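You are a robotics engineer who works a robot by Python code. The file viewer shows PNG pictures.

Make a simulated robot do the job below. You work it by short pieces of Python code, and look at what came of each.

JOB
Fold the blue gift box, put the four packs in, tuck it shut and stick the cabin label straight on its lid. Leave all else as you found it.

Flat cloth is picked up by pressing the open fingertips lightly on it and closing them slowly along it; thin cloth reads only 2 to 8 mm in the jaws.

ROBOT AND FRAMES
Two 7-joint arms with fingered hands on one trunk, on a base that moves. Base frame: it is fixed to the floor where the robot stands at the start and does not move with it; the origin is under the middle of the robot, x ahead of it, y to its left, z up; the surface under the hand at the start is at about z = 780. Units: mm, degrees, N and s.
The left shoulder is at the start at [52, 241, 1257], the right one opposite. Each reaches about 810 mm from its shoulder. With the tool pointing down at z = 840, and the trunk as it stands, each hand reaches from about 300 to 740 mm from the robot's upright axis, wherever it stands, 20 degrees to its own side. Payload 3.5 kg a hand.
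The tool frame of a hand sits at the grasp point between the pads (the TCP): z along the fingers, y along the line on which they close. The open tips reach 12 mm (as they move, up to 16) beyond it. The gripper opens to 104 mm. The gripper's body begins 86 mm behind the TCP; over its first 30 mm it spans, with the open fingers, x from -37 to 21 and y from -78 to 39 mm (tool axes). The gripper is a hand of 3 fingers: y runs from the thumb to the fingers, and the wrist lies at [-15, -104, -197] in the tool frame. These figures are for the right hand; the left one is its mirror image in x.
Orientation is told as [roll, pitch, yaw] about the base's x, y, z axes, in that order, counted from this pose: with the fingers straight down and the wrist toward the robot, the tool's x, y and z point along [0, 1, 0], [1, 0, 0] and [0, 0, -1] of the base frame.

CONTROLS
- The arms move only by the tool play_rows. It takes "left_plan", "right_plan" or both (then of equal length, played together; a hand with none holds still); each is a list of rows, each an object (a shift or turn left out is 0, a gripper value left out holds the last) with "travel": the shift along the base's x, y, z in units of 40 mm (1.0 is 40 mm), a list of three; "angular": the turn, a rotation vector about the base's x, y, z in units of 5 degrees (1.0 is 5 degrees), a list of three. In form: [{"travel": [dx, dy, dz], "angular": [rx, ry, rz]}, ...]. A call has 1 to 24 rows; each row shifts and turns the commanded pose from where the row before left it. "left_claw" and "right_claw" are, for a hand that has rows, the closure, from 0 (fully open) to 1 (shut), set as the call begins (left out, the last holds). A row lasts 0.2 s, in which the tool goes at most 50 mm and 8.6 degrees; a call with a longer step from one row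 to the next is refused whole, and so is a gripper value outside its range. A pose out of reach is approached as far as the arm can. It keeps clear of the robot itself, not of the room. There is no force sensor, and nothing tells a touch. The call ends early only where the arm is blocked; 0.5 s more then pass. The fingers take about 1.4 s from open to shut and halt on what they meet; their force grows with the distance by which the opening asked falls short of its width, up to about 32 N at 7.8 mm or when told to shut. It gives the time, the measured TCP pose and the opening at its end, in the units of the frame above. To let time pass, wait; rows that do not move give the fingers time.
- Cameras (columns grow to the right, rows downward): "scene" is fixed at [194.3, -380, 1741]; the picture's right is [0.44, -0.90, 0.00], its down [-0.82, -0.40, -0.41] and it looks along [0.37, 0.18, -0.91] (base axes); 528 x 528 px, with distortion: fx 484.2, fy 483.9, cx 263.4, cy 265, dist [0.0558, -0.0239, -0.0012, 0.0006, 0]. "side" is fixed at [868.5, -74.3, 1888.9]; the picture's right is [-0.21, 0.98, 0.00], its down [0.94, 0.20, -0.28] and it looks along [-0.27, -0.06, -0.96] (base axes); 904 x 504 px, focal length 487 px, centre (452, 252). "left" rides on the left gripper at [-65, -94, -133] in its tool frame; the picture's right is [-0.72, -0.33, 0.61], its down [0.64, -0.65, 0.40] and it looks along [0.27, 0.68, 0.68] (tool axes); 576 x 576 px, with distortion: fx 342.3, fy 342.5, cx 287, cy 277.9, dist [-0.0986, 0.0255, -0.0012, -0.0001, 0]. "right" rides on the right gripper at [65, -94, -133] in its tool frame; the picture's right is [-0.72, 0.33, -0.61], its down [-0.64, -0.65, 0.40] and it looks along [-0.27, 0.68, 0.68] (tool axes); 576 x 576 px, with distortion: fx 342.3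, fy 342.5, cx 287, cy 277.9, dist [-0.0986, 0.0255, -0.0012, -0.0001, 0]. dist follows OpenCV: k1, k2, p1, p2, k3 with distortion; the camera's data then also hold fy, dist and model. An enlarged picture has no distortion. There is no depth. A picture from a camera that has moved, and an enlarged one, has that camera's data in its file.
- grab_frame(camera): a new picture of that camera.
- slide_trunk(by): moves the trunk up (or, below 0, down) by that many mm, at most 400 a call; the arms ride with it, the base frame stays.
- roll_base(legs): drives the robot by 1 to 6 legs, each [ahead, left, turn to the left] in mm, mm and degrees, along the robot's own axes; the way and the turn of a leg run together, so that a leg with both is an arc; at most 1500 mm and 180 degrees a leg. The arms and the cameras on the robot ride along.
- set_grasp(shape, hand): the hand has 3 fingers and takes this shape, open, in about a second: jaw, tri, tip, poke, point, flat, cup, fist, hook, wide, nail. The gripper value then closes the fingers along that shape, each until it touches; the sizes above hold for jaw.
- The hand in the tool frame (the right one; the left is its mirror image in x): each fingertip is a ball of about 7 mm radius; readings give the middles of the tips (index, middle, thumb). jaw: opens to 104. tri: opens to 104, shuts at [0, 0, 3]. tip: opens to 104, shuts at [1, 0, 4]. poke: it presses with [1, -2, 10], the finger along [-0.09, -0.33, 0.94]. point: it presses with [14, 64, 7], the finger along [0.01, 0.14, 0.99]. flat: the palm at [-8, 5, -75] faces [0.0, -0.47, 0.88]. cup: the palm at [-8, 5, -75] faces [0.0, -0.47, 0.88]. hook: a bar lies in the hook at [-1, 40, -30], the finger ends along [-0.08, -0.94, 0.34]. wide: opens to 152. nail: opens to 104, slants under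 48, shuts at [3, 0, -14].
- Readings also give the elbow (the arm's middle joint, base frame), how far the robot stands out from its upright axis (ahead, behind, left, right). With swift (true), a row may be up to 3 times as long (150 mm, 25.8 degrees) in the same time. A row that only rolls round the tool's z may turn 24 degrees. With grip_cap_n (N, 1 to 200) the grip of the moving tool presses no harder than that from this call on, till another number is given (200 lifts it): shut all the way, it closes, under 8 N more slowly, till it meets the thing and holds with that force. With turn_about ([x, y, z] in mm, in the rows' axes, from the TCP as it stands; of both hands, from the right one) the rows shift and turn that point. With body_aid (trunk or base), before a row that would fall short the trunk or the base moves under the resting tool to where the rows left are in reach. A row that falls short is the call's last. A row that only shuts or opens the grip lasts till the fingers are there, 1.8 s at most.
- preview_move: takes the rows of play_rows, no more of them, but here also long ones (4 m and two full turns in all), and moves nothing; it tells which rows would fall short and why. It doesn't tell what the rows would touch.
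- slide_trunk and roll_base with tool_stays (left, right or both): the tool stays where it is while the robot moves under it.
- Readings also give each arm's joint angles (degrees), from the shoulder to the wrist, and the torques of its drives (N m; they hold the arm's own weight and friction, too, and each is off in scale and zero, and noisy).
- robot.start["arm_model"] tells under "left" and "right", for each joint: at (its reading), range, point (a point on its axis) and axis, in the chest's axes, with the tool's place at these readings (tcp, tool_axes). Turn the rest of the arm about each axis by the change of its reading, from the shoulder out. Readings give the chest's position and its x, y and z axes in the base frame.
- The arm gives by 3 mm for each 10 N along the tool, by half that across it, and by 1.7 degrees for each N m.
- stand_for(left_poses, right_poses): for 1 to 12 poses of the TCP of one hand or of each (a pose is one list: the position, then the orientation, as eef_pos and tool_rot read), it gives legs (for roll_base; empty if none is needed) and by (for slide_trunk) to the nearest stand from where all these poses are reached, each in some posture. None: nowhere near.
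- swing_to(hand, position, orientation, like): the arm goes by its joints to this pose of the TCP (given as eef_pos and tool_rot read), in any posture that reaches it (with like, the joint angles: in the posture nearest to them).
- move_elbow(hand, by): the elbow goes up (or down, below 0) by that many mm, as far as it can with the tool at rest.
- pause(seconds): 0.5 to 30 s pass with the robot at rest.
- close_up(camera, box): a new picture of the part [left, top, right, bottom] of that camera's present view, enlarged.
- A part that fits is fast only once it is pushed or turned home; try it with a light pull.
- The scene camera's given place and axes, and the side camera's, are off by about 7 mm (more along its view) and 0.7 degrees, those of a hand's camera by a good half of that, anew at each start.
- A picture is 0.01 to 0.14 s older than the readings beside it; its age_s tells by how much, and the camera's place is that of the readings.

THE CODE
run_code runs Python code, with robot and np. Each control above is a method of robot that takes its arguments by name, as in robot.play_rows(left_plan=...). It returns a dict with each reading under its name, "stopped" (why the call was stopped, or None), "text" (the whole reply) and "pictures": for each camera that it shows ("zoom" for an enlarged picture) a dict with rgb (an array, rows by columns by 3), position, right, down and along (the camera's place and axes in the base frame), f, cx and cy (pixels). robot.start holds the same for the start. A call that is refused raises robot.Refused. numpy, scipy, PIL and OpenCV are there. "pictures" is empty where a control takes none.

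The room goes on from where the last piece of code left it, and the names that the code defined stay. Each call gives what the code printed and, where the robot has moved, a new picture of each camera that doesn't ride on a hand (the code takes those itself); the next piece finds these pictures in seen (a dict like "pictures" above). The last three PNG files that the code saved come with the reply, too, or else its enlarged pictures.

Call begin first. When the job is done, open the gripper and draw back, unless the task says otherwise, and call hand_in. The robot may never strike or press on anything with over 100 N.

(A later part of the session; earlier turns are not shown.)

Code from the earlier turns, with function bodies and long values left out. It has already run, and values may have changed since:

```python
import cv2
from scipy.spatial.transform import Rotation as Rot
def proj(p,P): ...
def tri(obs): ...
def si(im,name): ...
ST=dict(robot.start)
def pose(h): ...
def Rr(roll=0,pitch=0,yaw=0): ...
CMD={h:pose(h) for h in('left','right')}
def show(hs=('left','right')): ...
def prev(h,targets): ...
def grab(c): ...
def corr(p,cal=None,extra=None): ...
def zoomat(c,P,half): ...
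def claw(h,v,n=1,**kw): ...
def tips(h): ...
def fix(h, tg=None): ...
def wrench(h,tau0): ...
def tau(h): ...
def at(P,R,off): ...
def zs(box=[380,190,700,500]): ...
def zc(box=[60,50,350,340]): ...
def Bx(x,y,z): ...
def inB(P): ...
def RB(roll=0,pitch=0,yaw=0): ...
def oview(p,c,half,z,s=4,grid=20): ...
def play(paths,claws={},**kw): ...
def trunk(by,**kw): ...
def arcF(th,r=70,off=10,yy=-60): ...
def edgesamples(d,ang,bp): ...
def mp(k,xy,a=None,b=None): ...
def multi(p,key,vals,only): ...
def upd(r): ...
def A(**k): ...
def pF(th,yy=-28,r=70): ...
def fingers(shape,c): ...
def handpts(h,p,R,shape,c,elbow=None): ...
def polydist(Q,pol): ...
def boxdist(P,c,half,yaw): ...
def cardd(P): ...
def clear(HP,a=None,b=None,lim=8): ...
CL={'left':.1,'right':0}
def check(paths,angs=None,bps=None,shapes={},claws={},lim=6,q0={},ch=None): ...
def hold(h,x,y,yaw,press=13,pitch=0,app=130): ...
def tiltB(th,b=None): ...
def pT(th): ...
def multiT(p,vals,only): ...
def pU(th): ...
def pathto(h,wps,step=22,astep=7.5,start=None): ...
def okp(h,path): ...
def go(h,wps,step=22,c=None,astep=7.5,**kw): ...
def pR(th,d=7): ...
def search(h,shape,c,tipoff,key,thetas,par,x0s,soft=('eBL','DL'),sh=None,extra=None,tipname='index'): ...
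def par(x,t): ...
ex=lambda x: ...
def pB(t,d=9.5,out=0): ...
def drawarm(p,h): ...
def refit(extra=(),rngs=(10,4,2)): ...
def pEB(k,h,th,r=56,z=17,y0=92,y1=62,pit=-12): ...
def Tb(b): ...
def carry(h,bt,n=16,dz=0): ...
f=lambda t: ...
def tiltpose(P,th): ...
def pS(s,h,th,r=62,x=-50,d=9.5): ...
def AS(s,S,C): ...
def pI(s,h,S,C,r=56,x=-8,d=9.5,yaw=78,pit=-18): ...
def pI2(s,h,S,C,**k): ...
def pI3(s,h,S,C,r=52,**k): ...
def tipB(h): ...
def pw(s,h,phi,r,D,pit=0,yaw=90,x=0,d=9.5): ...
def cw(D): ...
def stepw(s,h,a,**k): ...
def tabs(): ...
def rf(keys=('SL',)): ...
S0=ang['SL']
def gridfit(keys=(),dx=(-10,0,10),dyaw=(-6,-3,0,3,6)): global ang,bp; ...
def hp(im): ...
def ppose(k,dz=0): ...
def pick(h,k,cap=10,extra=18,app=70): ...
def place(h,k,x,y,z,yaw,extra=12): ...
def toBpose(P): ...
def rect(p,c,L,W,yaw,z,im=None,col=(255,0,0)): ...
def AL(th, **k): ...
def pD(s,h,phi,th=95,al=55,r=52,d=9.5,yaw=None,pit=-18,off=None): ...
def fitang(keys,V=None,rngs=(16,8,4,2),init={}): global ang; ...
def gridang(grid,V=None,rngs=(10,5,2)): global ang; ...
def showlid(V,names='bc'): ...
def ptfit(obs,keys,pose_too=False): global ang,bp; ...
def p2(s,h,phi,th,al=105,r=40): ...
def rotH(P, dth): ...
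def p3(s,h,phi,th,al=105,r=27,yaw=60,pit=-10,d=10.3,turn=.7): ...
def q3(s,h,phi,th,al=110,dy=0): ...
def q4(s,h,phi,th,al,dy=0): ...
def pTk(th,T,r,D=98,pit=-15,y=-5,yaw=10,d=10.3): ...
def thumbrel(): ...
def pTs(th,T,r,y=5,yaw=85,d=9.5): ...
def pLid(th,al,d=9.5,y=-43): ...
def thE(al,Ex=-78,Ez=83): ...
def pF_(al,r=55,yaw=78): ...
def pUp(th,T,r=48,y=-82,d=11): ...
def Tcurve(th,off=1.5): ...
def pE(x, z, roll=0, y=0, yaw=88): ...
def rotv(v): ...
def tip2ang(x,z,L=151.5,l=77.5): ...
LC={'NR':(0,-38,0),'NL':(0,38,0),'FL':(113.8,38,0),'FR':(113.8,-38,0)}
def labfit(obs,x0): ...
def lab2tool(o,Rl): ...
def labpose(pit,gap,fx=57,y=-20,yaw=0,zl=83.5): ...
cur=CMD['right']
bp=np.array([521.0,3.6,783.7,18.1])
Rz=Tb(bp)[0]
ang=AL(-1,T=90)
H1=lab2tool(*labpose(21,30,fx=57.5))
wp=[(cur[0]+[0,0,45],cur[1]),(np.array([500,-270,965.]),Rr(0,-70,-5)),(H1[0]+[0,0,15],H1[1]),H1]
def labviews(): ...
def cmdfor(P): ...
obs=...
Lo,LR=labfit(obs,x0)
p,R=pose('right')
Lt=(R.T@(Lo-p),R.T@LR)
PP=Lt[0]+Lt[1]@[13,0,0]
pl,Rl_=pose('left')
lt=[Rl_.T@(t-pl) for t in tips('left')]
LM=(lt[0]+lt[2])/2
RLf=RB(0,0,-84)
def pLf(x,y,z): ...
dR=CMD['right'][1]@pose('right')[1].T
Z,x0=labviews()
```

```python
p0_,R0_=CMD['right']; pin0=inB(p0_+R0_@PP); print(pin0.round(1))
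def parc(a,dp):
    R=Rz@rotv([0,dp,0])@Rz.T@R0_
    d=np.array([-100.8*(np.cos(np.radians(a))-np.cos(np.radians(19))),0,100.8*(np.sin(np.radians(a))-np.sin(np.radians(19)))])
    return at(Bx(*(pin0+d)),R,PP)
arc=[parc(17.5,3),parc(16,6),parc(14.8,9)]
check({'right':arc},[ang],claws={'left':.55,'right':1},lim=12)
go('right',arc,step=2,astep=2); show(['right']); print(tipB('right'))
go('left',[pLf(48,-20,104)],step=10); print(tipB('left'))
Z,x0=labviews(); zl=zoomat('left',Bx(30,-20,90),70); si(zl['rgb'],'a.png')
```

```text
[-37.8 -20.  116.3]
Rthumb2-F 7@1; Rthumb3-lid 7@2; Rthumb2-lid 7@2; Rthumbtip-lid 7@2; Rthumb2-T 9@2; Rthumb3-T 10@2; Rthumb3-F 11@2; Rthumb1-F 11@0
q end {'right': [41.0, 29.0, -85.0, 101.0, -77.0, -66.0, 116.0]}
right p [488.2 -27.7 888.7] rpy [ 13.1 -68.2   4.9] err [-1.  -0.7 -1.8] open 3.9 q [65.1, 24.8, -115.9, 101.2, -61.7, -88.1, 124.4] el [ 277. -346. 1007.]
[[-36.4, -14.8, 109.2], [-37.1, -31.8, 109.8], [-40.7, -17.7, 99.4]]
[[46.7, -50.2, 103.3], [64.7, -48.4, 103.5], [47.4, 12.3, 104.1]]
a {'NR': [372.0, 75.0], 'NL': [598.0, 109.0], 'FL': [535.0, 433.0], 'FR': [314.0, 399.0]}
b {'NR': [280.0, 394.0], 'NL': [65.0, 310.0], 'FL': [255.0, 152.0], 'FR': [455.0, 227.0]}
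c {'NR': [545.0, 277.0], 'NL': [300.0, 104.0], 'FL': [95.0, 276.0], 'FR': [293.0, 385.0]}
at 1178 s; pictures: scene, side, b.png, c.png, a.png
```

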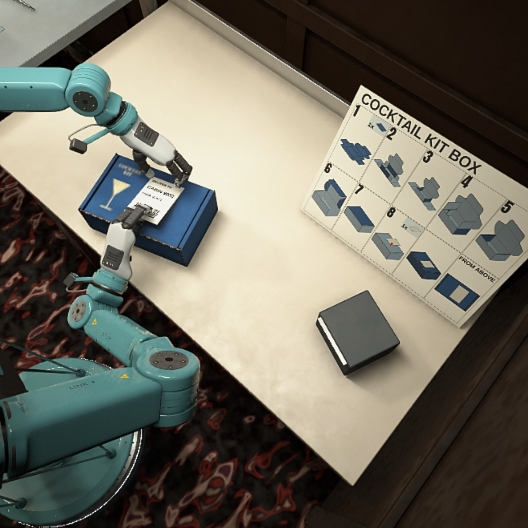

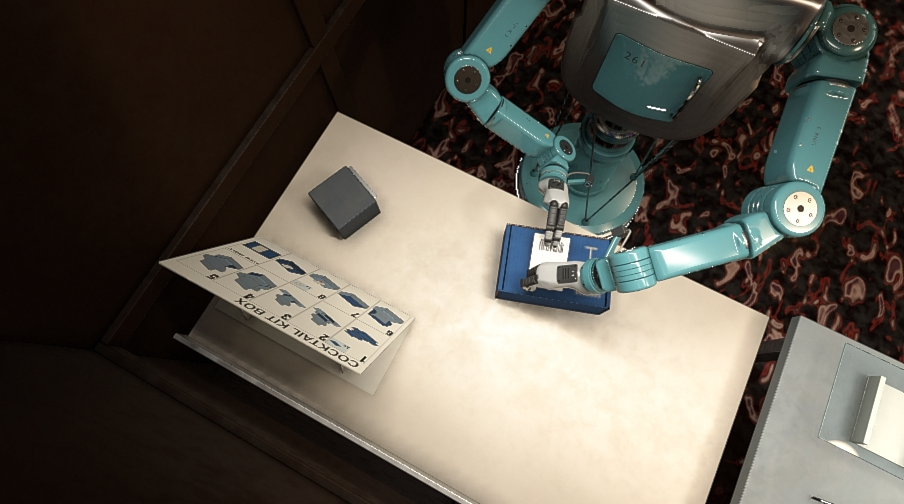

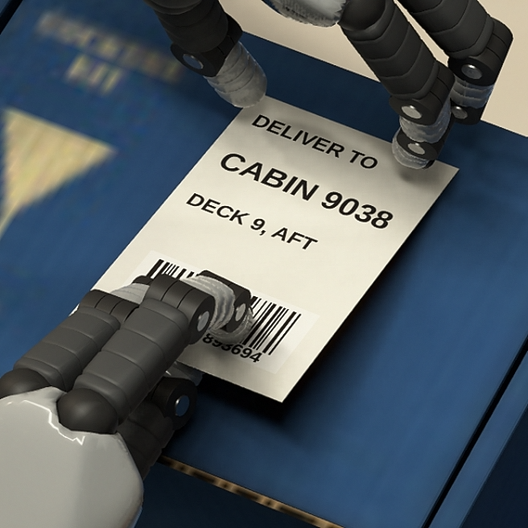

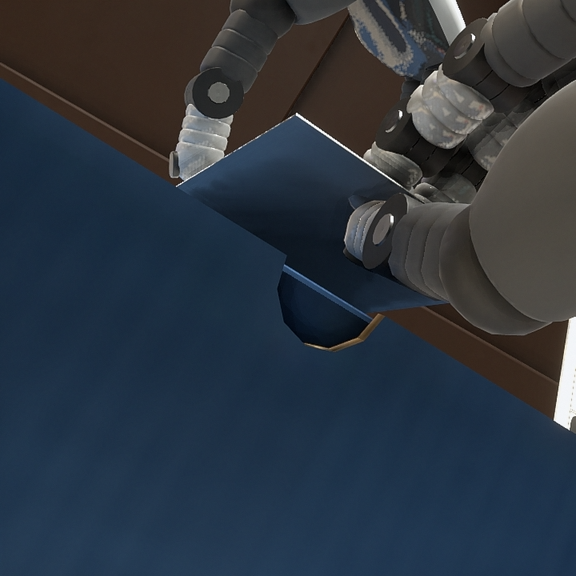

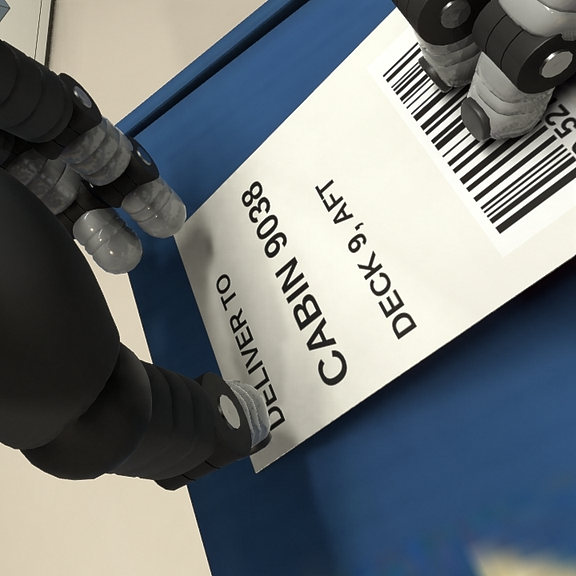

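```python
obs=[(Z[1],'NR',(283,403)),(Z[1],'FR',(459,168)),(zl,'FL',(256,473)),(zl,'FR',(174,236)),(Z[2],'NL',(296,114))]
Lo,LR=labfit(obs,np.r_[Bx(-53,-20,110),Rot.from_euler('ZYX',[18.1,13,0],degrees=True).as_rotvec(degrees=True)]); print({k:inB(Lo+LR@np.array(v)).round(1) for k,v in LC.items()})
tl0=ST['left_joint torques']
for zz in (96,93.5,91.5):
    go('left',[pLf(48,-20,zz)],step=3); print(zz,tipB('left'),wrench('left',tl0).round(1),ST['left_opening'])
zl=zoomat('left',Bx(30,-20,90),70); si(zl['rgb'],'a.png'); si(zoomat('scene',Bx(0,-20,95),85)['rgb'],'b.png'); si(zoomat('right',Bx(-20,-20,95),60)['rgb'],'c.png')
```

```text
near mid [476.6 -33.3 893.5] ypr [18.3 13.   1.3] res mm [ 0.2 -0.1 -0.3  0.1 -0.1  0.   0.2 -0.3 -0.1  0. ]
{'NR': array([-53.7, -59.2, 108.9]), 'NL': array([-53.6,  16.7, 110.6]), 'FL': array([57.3, 17.1, 85.1]), 'FR': array([ 57.2, -58.8,  83.3])}
96 [[47.8, -50.2, 94.7], [65.8, -48.4, 95.0], [48.5, 12.3, 95.6]] [ 0.4  0.4 -0. ] 46.6
93.5 [[47.9, -51.3, 93.9], [65.9, -49.5, 94.1], [48.6, 11.2, 94.7]] [-0.2  0.6  2.5] 46.6
91.5 [[47.8, -51.5, 93.6], [65.8, -49.7, 93.8], [48.5, 11.0, 94.6]] [-0.6  0.9  5.6] 46.6
at 1179 s; pictures: scene, side, a.png, b.png, c.png
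```

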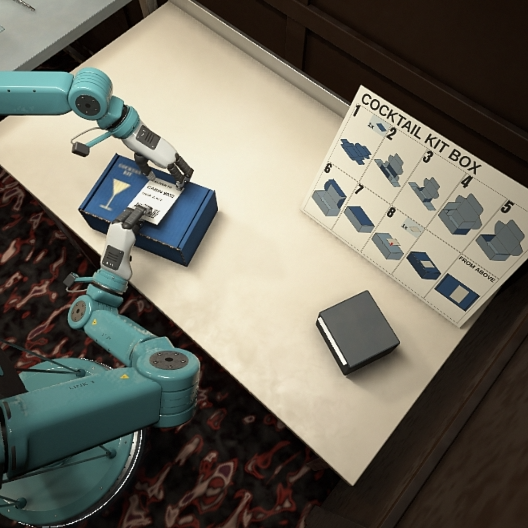

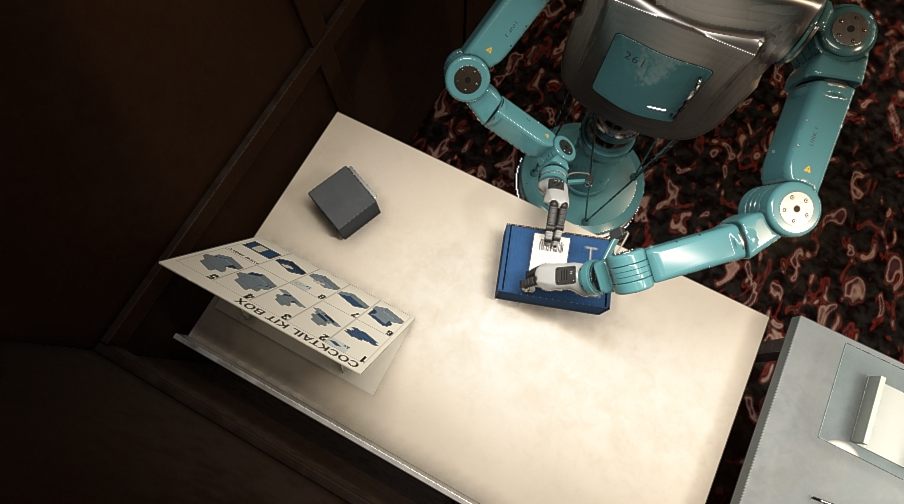

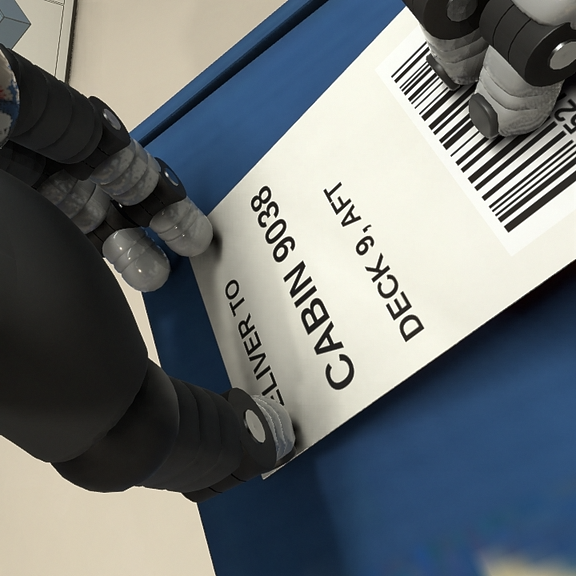

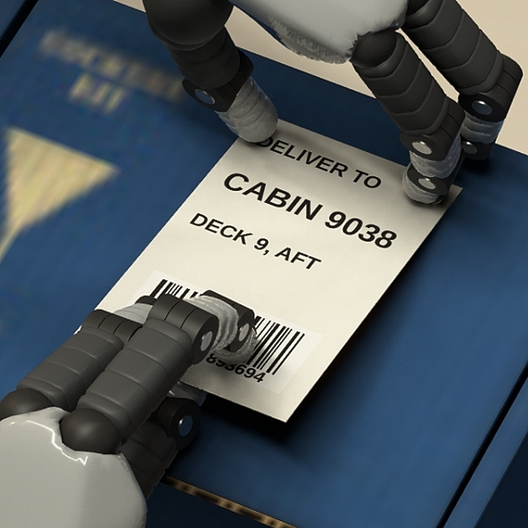

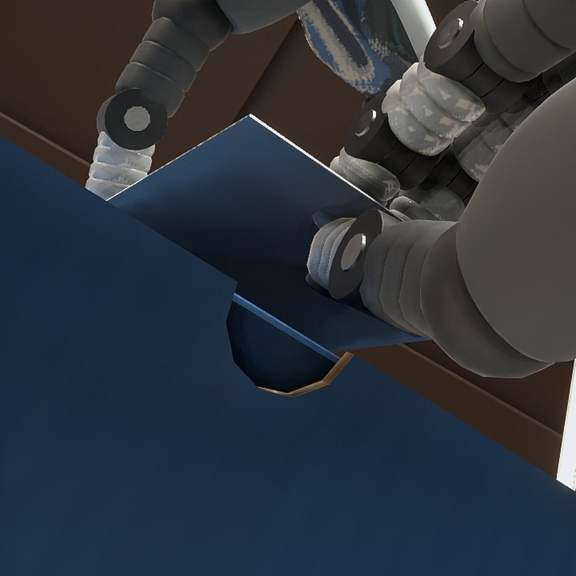

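```python
p,R=CMD['right']
play({'right':[(p+[0,0,1],R),(p+[0,0,2.5],R),(p+[0,0,4],R),(p+[0,0,4],R)]},{'right':.88}); CL['right']=.88
print(tipB('right'),ST['right_opening'])
si(zoomat('right',Bx(-20,-20,95),60)['rgb'],'c.png')
p,R=CMD['right']
rp=[(p+Rz@[-d,0,0],R) for d in (3,6,9,12,15,18,21,24,28,34)]
lp=[pLf(48,-20,z) for z in (91.3,91,90.7,90.4,90.2,90,89.8,89.6,89.5,89.5)]
play({'right':rp,'left':lp})
print(tipB('right'),tipB('left'),wrench('left',tl0).round(1))
zl=zoomat('left',Bx(10,-20,85),80); si(zl['rgb'],'a.png'); si(zoomat('scene',Bx(0,-20,85),100)['rgb'],'b.png')
```

```text
[[-35.0, -12.9, 117.8], [-36.1, -30.6, 117.9], [-43.7, -16.3, 99.4]] 11.7
[[-64.5, -14.1, 119.7], [-64.9, -31.5, 118.2], [-75.6, -17.9, 95.5]] [[46.4, -51.2, 90.3], [64.7, -50.5, 90.7], [46.6, 10.0, 92.1]] [ 0.4 -0.4  2.8]
at 1183 s; pictures: scene, side, c.png, a.png, b.png
```

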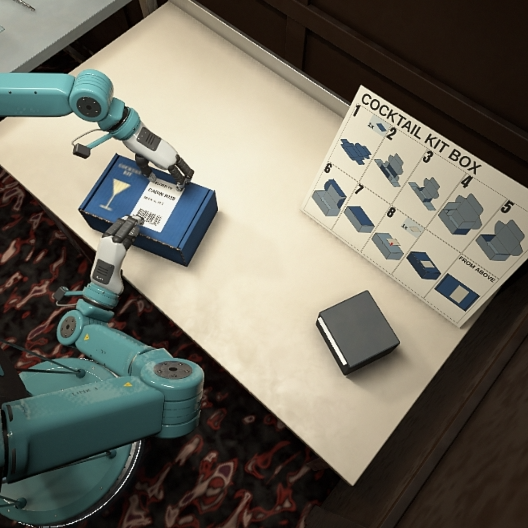

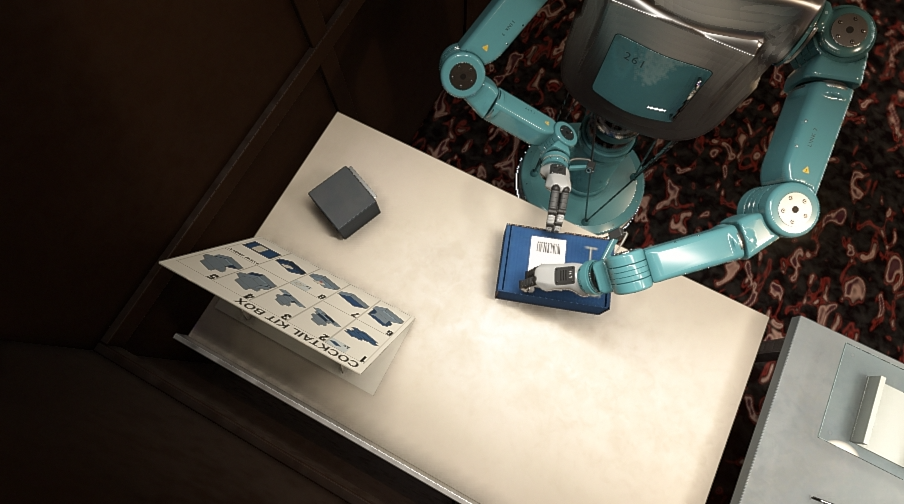

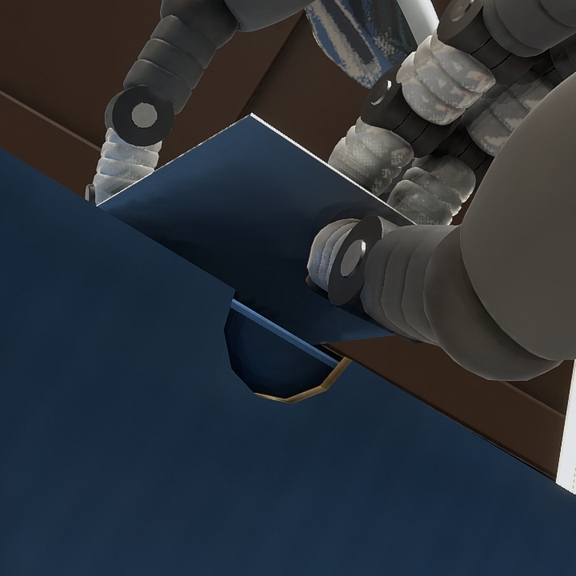

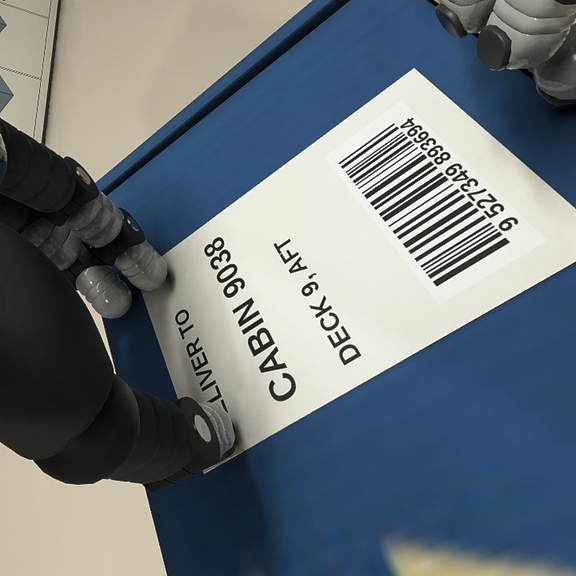

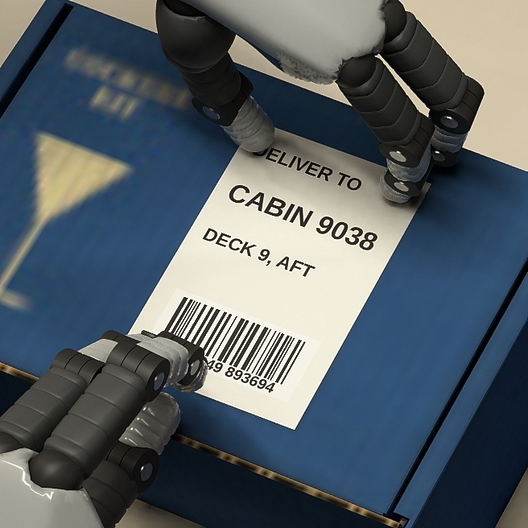

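```python
p,R=CMD['right']
go('right',[(p+Rz@[-35,0,15],R),(np.array([440,-230,960.]),Rr(0,-60,5))],step=22)
go('left',[pLf(48,-20,86.5)],step=2); print(tipB('left'),wrench('left',tl0).round(1))
go('left',[pLf(48,-20,105),pLf(60,120,190)],step=25)
bs=zs([480,205,630,330]); bc=zc([65,135,230,285])
def boxview(p,z=82.5,s=4):
    uu,vv=np.meshgrid(np.arange(270*s),np.arange(190*s)); P=np.stack([95-vv.ravel()/s,135-uu.ravel()/s,np.full(uu.size,z)],1)@Rz.T+Bx(0,0,0)
    m=proj(corr(p),P).astype('float32').reshape(190*s,270*s,2); return cv2.remap(p['rgb'].astype('uint8'),m[...,0],m[...,1],cv2.INTER_CUBIC)
A1=boxview(bs); A2=boxview(bc); si(A1,'a.png'); si(A2,'b.png')
def labmeas(A,s=4):
    m=(A[...,0].astype(int)>130)&(A[...,2]>110); m[:,:int((135-30)*s)]=0; m[:,int((135+90)*s):]=0; m[:int(25*s)]=0; m[int(165*s):]=0
    cs,_=cv2.findContours(m.astype('uint8'),cv2.RETR_EXTERNAL,cv2.CHAIN_APPROX_NONE); (u,v),(w,h),a=cv2.minAreaRect(max(cs,key=cv2.contourArea))
    print('centre',round(95-v/s,1),round(135-u/s,1),'size',round(w/s,1),round(h/s,1),'angle',round(a,2))
labmeas(A1); labmeas(A2)
```

```text
[[46.9, -50.8, 89.4], [65.0, -49.9, 89.6], [46.6, 10.6, 90.2]] [-0.5  0.9  7. ]
centre 0.4 -22.4 size 113.8 76.7 angle 88.95
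centre -0.0 -22.6 size 116.6 76.4 angle 88.44
at 1189 s; pictures: scene, side, a.png, b.png
```

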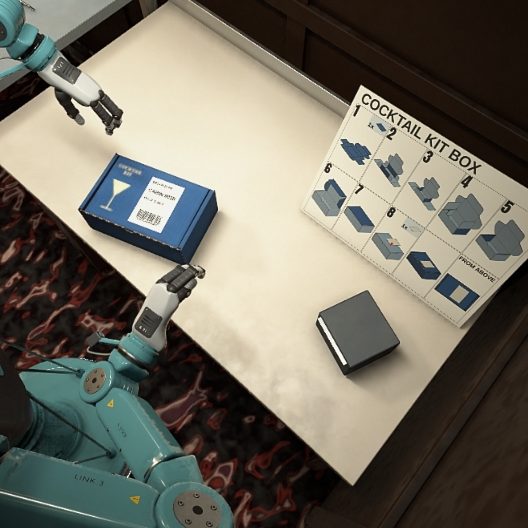

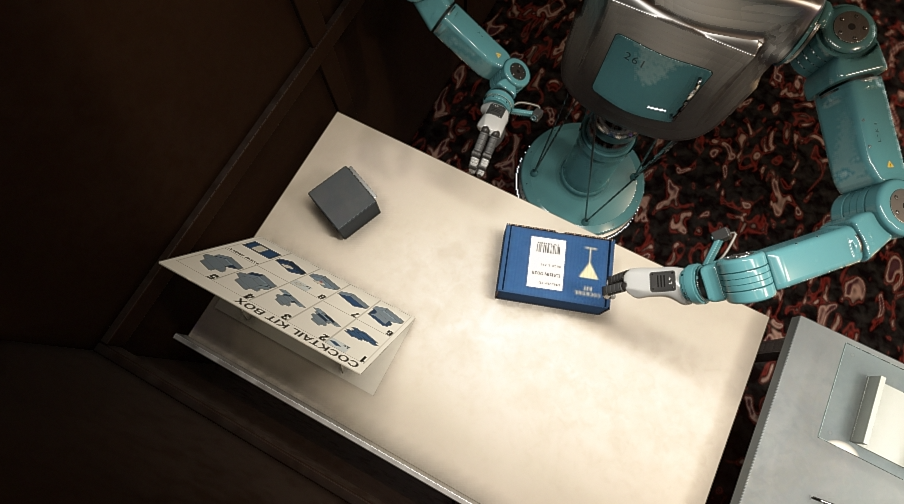

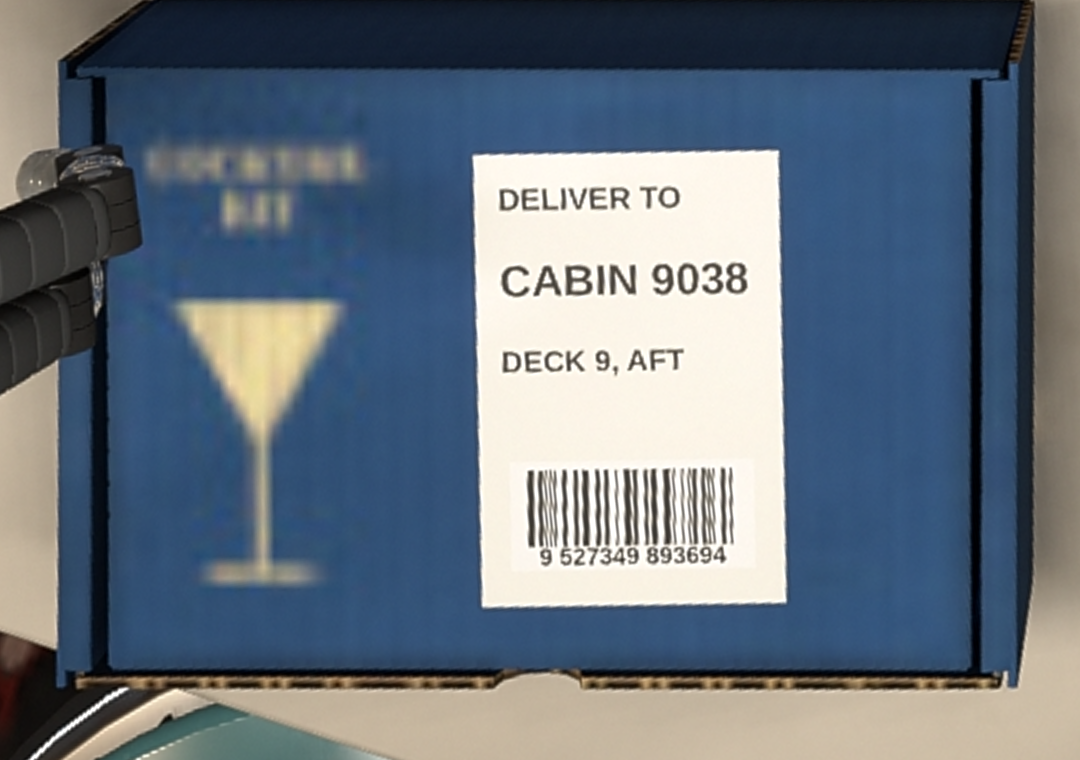

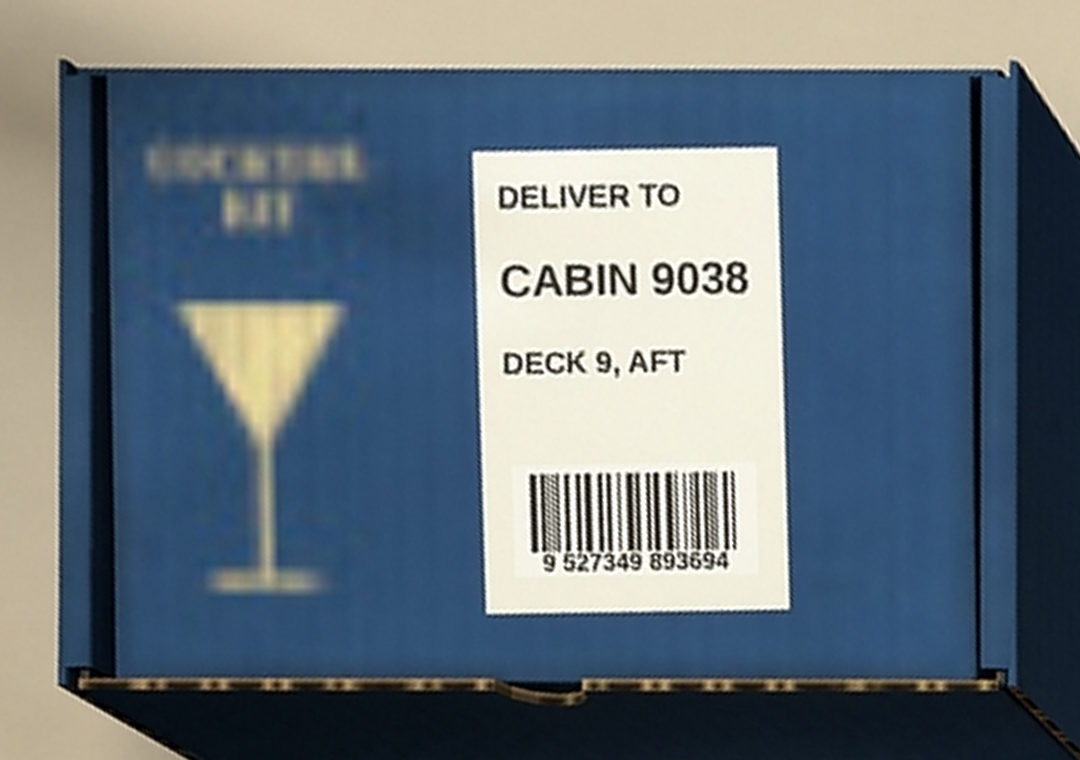

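```python
go('left',[pLf(20,-22,120)],step=25)
for x in (18,-15,-46):
    zs_=82.7+(x-48)*0.02+7      # ball centre on the label
    go('left',[pLf(x,-22,zs_+12),pLf(x,-22,zs_+3)],step=10); tl0=ST['left_joint torques']
    for dz in (1,3,5,7):
        go('left',[pLf(x,-22,zs_-dz)],step=3); f=wrench('left',tl0)[2]; print(x,dz,[t[2] for t in tipB('left')],round(f,1))
        if f>8: break
    claw('left',None,3)
    go('left',[pLf(x,-22,zs_+12)],step=6)
go('left',[pLf(-20,-22,130)],step=20)
si(zoomat('left',Bx(-40,-20,82),110)['rgb'],'a.png'); si(zc([65,135,230,285])['rgb'],'b.png')
```

```text
18 1 [89.9, 90.4, 89.8] 3.3
18 3 [90.4, 90.1, 90.1] 7.4
18 5 [90.3, 90.1, 90.1] 9.3
-15 1 [88.7, 89.1, 88.6] 3.4
-15 3 [88.7, 88.5, 88.5] 6.7
-15 5 [88.9, 88.7, 89.0] 9.6
-46 1 [88.1, 87.7, 87.9] 1.9
-46 3 [87.8, 87.8, 88.2] 5.5
-46 5 [88.4, 88.3, 89.0] 10.4
at 1206 s; pictures: scene, side, a.png, b.png
```

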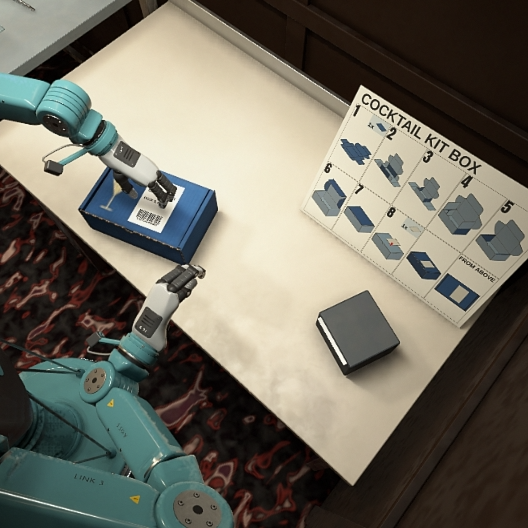

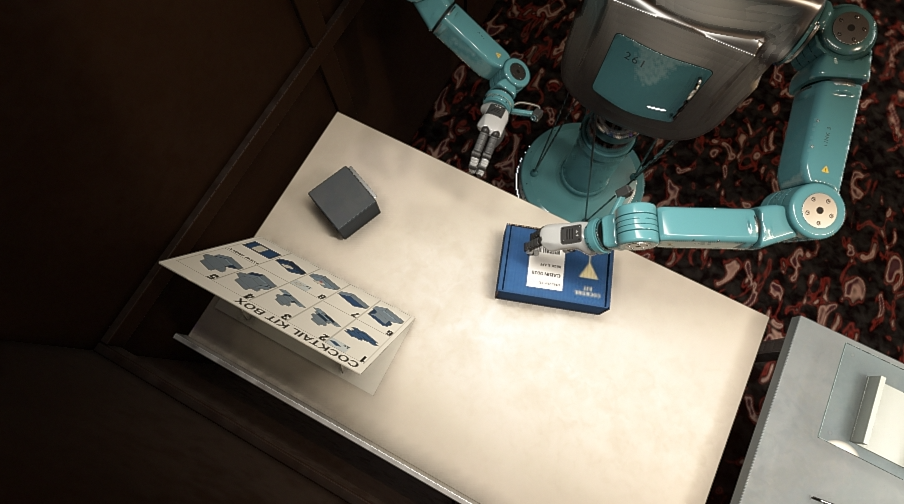

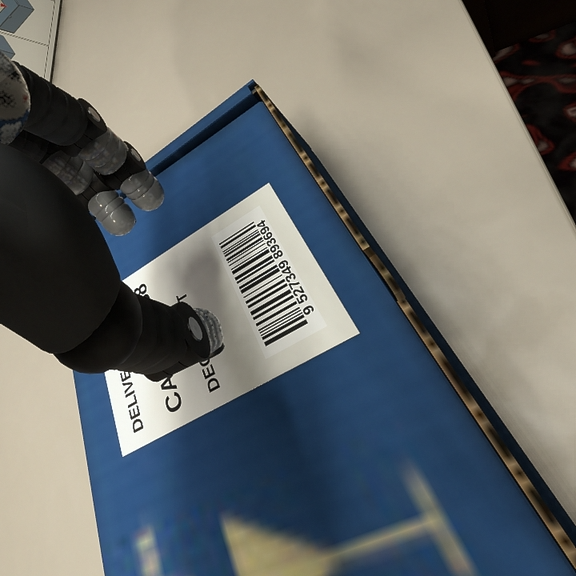

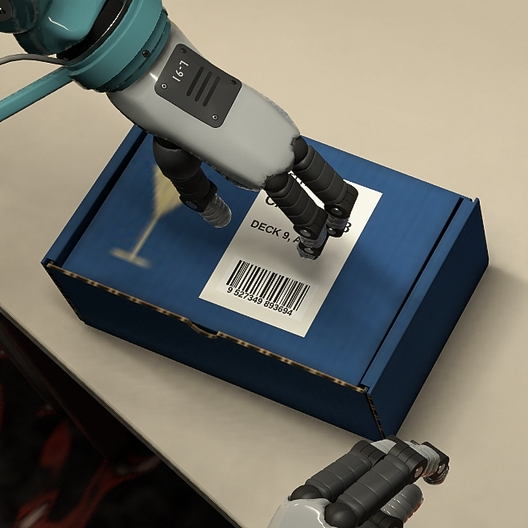

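```python
claw('left',.85,4); CL['left']=.85
pl,Rl_=pose('left'); lt=[Rl_.T@(t-pl) for t in tips('left')]; LM=np.mean(lt,0); print(np.round(lt,1))
go('left',[pLf(0,-22,100),pLf(0,-22,92)],step=10); tl0=ST['left_joint torques']
for zz in (88,86,84,82.5):
    go('left',[pLf(0,-22,zz)],step=3); f=wrench('left',tl0)[2]; print(zz,[t[2] for t in tipB('left')],round(f,1))
    if f>12: break
upd(robot.pause(seconds=1.5))
go('left',[pLf(0,-22,87.3)],step=3); print(wrench('left',tl0).round(1),tipB('left'))
go('left',[pLf(0,-16,87.3)],step=1.5); print(wrench('left',tl0).round(1),tipB('left'))
go('left',[pLf(0,-17,100)],step=6)
go('left',[pLf(20,60,170),pLf(30,200,200)],step=28)
bs=zs([480,205,630,330]); bc=zc([65,135,230,285])
A3=boxview(bs); A4=boxview(bc); si(A3,'a.png'); si(A4,'b.png'); labmeas(A3); labmeas(A4)
```

```text
[[ -6.1  14.1   3.3]
 [ 11.1  15.    4.4]
 [ -0.4 -16.4   3. ]]
88 [89.7, 88.7, 89.9] 4.9
86 [88.0, 86.9, 88.1] 6.6
84 [86.5, 86.8, 88.0] 10.1
82.5 [88.4, 89.7, 89.7] 12.7
[ 0.4 -0.2  3.5] [[-7.3, -28.7, 87.9], [10.3, -28.9, 89.7], [-4.0, -3.1, 90.2]]
[ 0.3 -1.4  3.7] [[-7.5, -27.2, 87.5], [9.1, -25.6, 87.8], [-4.1, 1.8, 88.7]]
centre 0.4 -22.3 size 113.7 76.8 angle 89.03
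centre 0.0 -22.7 size 116.6 76.4 angle 88.44
at 1219 s; pictures: scene, side, a.png, b.png
```

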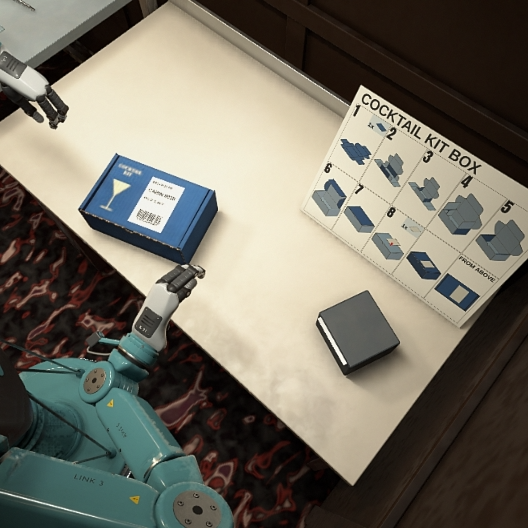

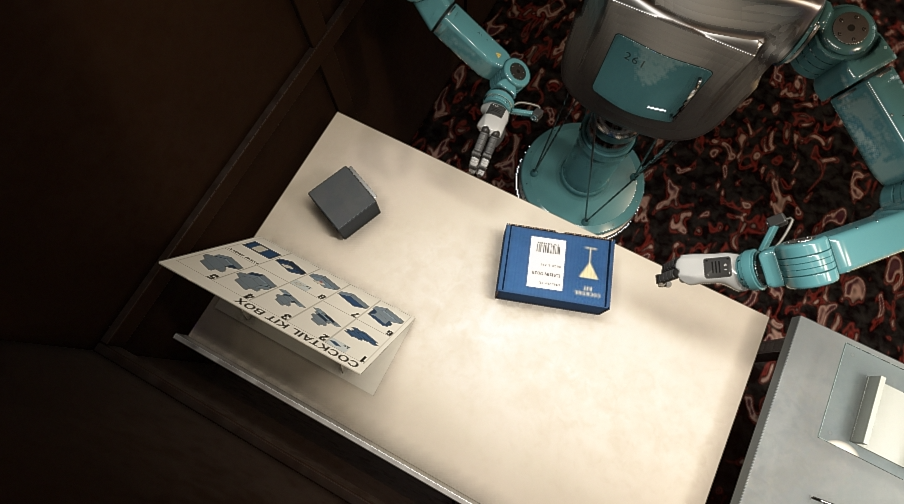

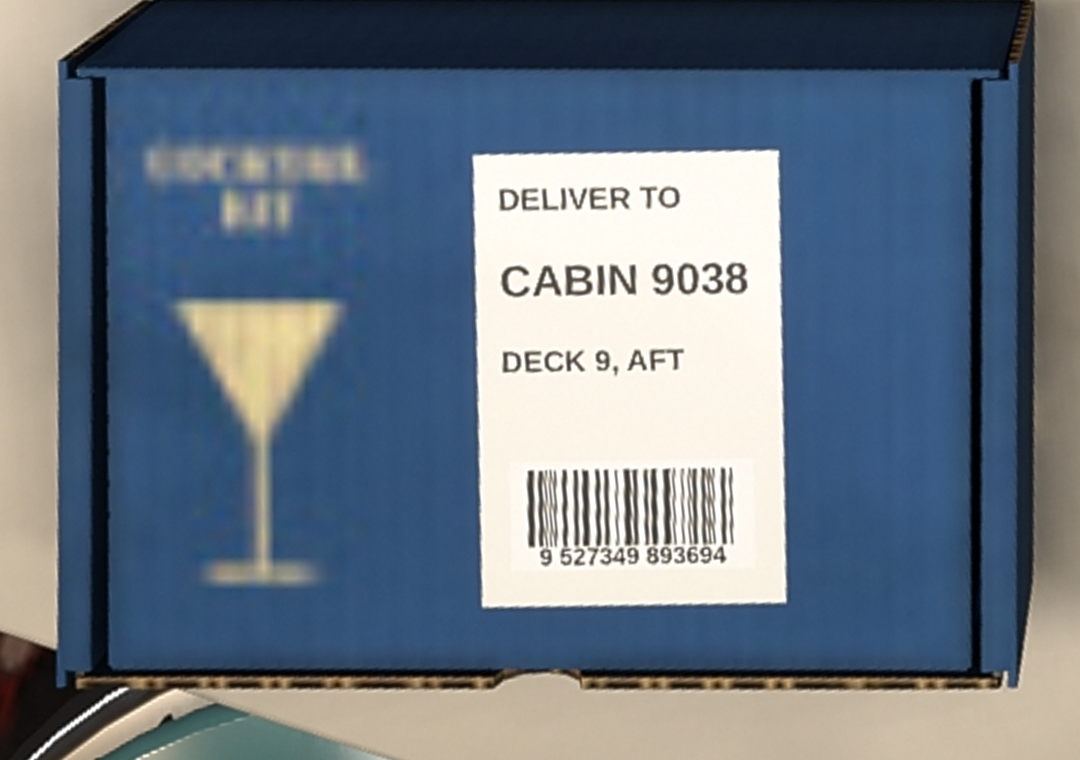

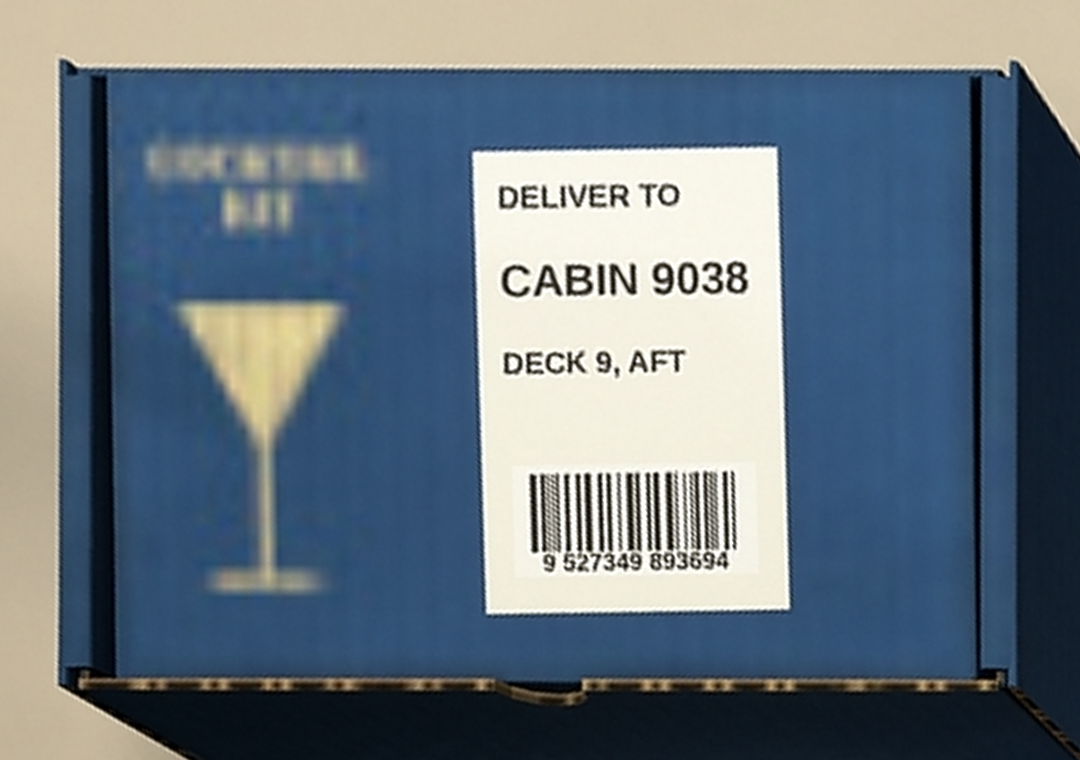

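```python
go('left',[pLf(0,60,160),pLf(-10,-22,105)],step=28); go('left',[pLf(-10,-22,92)],step=6); tl0=ST['left_joint torques']
go('left',[pLf(-10,-22,86.5)],step=3); print(wrench('left',tl0).round(1),tipB('left'))
for x in (-5,0,4):
    go('left',[pLf(x,-22,86.5+(x+10)*.02)],step=2); print(x,wrench('left',tl0).round(1),tipB('left'))
go('left',[pLf(4,-22,100)],step=6)
go('left',[pLf(20,60,170),pLf(30,200,200)],step=28)
bs=zs([480,205,630,330]); bc=zc([65,135,230,285])
A5=boxview(bs); si(A5,'a.png'); labmeas(A5); labmeas(boxview(bc))
def shift(Aa,Ab,sl): 
    g=lambda A: np.float32(A[sl][...,0]); (dx,dy),_=cv2.phaseCorrelate(g(Aa),g(Ab)); return round(-dy/4,2),round(-dx/4,2)
print('logo shift',shift(A3,A5,np.s_[260:640,130:420]),'label shift',shift(A3,A5,np.s_[100:650,440:830]))
```

```text
[-1.5  0.1  5.4] [[-16.2, -33.1, 88.0], [-0.3, -31.5, 87.1], [-13.4, -1.7, 87.6]]
-5 [-1.6  0.2  6.2] [[-11.6, -33.0, 88.1], [5.7, -31.6, 88.8], [-10.0, -2.2, 89.3]]
0 [-2.8  0.3  6.8] [[-8.1, -33.8, 88.5], [8.5, -32.3, 89.2], [-6.8, -2.8, 89.8]]
4 [-2.  -0.4  5. ] [[-3.5, -34.5, 88.8], [13.2, -33.1, 89.5], [0.4, -4.0, 90.8]]
centre 0.4 -22.3 size 113.7 76.8 angle 89.03
centre 0.1 -22.6 size 116.7 76.4 angle 88.49
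logo shift (0.01, 0.0) label shift (0.04, 0.0)
at 1230 s; pictures: scene, side, a.png
```

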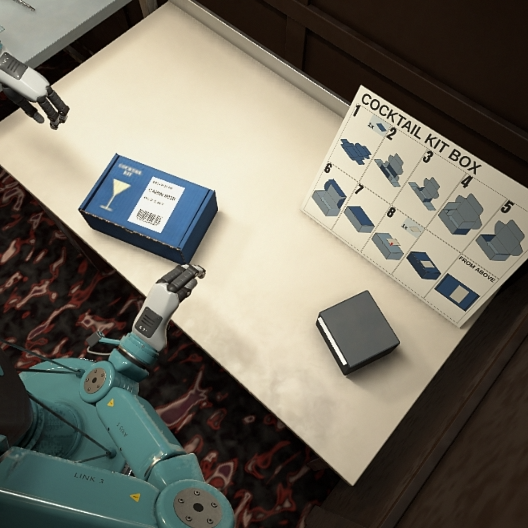

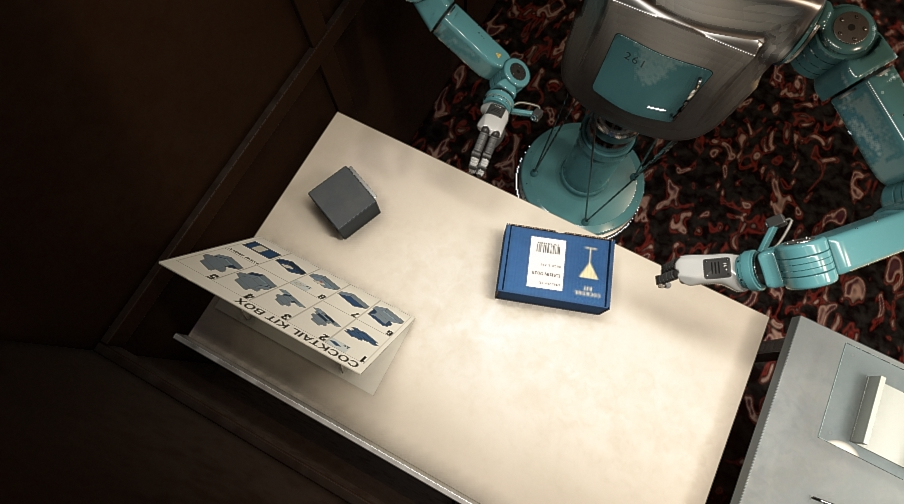

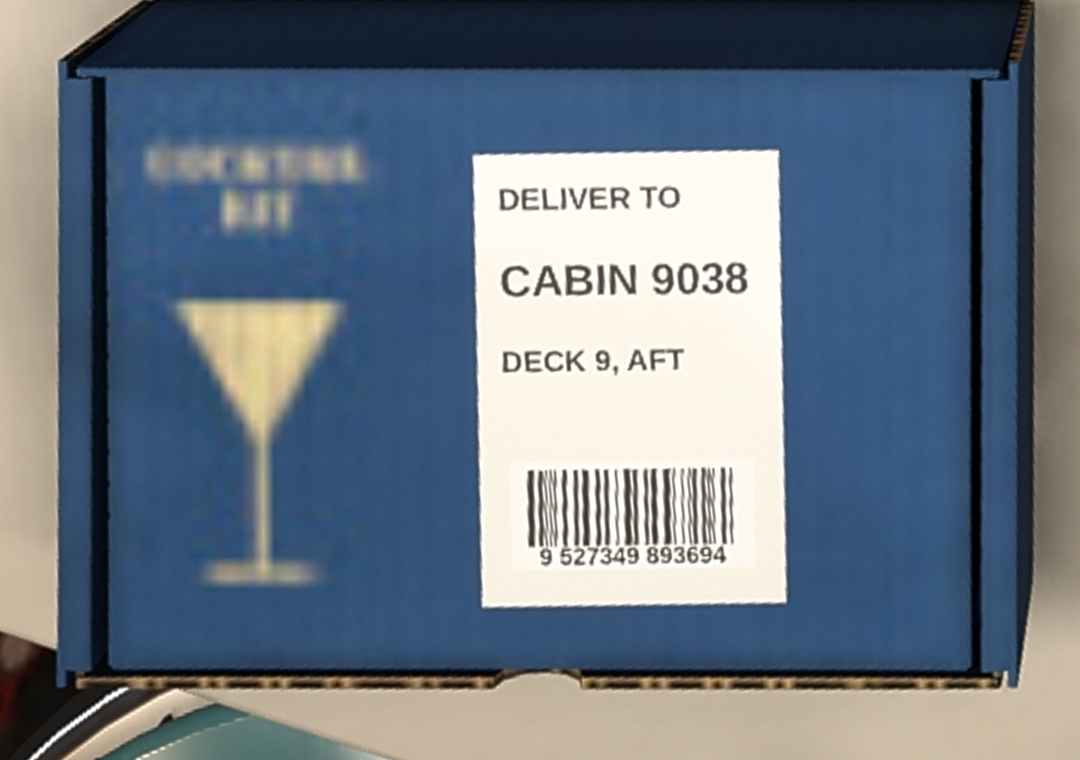

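```python
claw('left',.55,4); CL['left']=.55
pl,Rl_=pose('left'); lt=[Rl_.T@(t-pl) for t in tips('left')]; LM=(lt[0]+lt[2])/2
go('left',[pLf(30,60,160),pLf(39,-22,105)],step=28); go('left',[pLf(39,-22,94)],step=6); tl0=ST['left_joint torques']
for zz in (88,85.5,83.5):
    go('left',[pLf(39,-22,zz)],step=3); f=wrench('left',tl0)[2]; print(zz,tipB('left'),round(f,1))
    if f>11: break
upd(robot.pause(seconds=1))
go('left',[pLf(39,-22,105)],step=6)
go('left',[pLf(20,60,180),(np.array([450,240,1020.]),Rr(0,-10,-45))],step=28)
go('right',[(np.array([430,-280,1020.]),Rr(0,-50,5))],step=25)
play({'left':[CMD['left']]*6,'right':[CMD['right']]*6},{'left':0,'right':0},grip_cap_n=200); CL['left']=CL['right']=0
upd(robot.pause(seconds=10)); show()
S0=robot.start['pictures']; print(S0.keys())
si(np.vstack([S0['side']['rgb'],grab('side')['rgb']]),'a.png'); si(np.hstack([S0['scene']['rgb'],grab('scene')['rgb']]),'b.png')
bc=zc([65,135,230,285]); si(bc['rgb'],'c.png'); labmeas(boxview(zs([480,205,630,330])))
```

```text
88 [[39.8, -51.7, 88.1], [55.7, -50.2, 88.5], [39.8, 9.8, 89.0]] 4.4
85.5 [[39.9, -51.9, 87.8], [55.7, -50.5, 88.2], [38.9, 10.2, 89.5]] 10.9
83.5 [[39.9, -52.0, 87.7], [55.7, -50.6, 88.1], [38.9, 10.1, 89.4]] 11.1
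right hand would fall short: row 3, 4 (row 3: joint 4 at its end (1 is at the shoulder); short by 17.0 mm and 2.0 degrees; the last pose is in reach with the trunk moved by 50.0 mm; with body_aid the robot looks for a place from which the rows are in reach)
Traceback (most recent call last):
  File "code258", line 10, in <module>
    go('right',[(np.array([430,-280,1020.]),Rr(0,-50,5))],step=25)
    ~~^^^^^^^^^^^^^^^^^^^^^^^^^^^^^^^^^^^^^^^^^^^^^^^^^^^^^^^^^^^^
  File "code62", line 16, in go
    if not okp(h,path): raise RuntimeError('preview failed')
                        ^^^^^^^^^^^^^^^^^^^^^^^^^^^^^^^^^^^^
RuntimeError: preview failed
at 1242 s; pictures: scene, side
```

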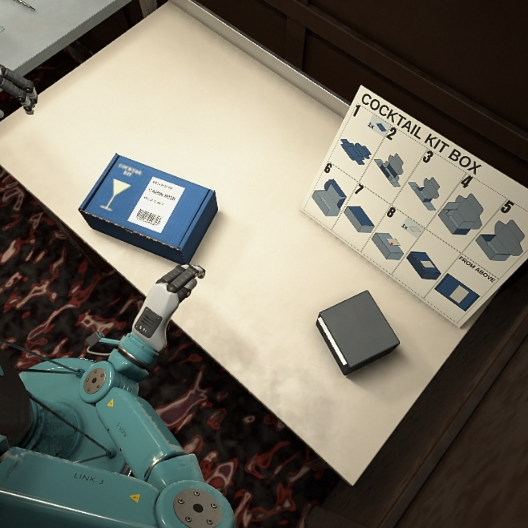

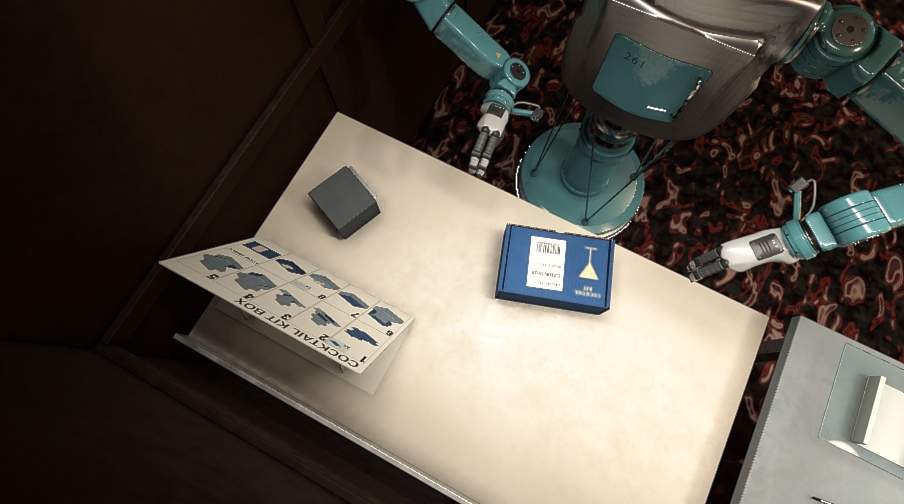

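```python
trunk(70)
play({'left':[CMD['left']]*7,'right':[CMD['right']]*7},{'left':0,'right':0},grip_cap_n=200); CL['left']=CL['right']=0
upd(robot.pause(seconds=10)); show()
S0=robot.start['pictures']; print(S0.keys())
si(np.vstack([S0['side']['rgb'],grab('side')['rgb']]),'a.png'); si(np.hstack([S0['scene']['rgb'],grab('scene')['rgb']]),'b.png')
bc=zc([65,135,230,285]); si(bc['rgb'],'c.png'); labmeas(boxview(zs([480,205,630,330])))
```

```text
chest [  11.   -0. 1249.] None
left p [ 450.5  241.3 1087.6] rpy [  0.1 -10.2 -44.8] err [-0.7 -0.1 -0.9] open 103.7 q [59.1, 67.0, -42.4, 117.2, 84.8, -60.8, -1.5] el [ 150.  513. 1181.]
right p [ 439.  -230.4 1028.6] rpy [ -0.1 -60.    5.3] err [-0.3  0.6  1.2] open 97.1 q [22.4, 65.1, -61.4, 133.4, -60.7, -61.9, 105.4] el [  87. -501. 1109.]
dict_keys(['scene', 'right', 'left', 'side'])
centre 0.5 -22.3 size 113.7 76.8 angle 89.0
at 1261 s; pictures: scene, side, a.png, b.png, c.png
```

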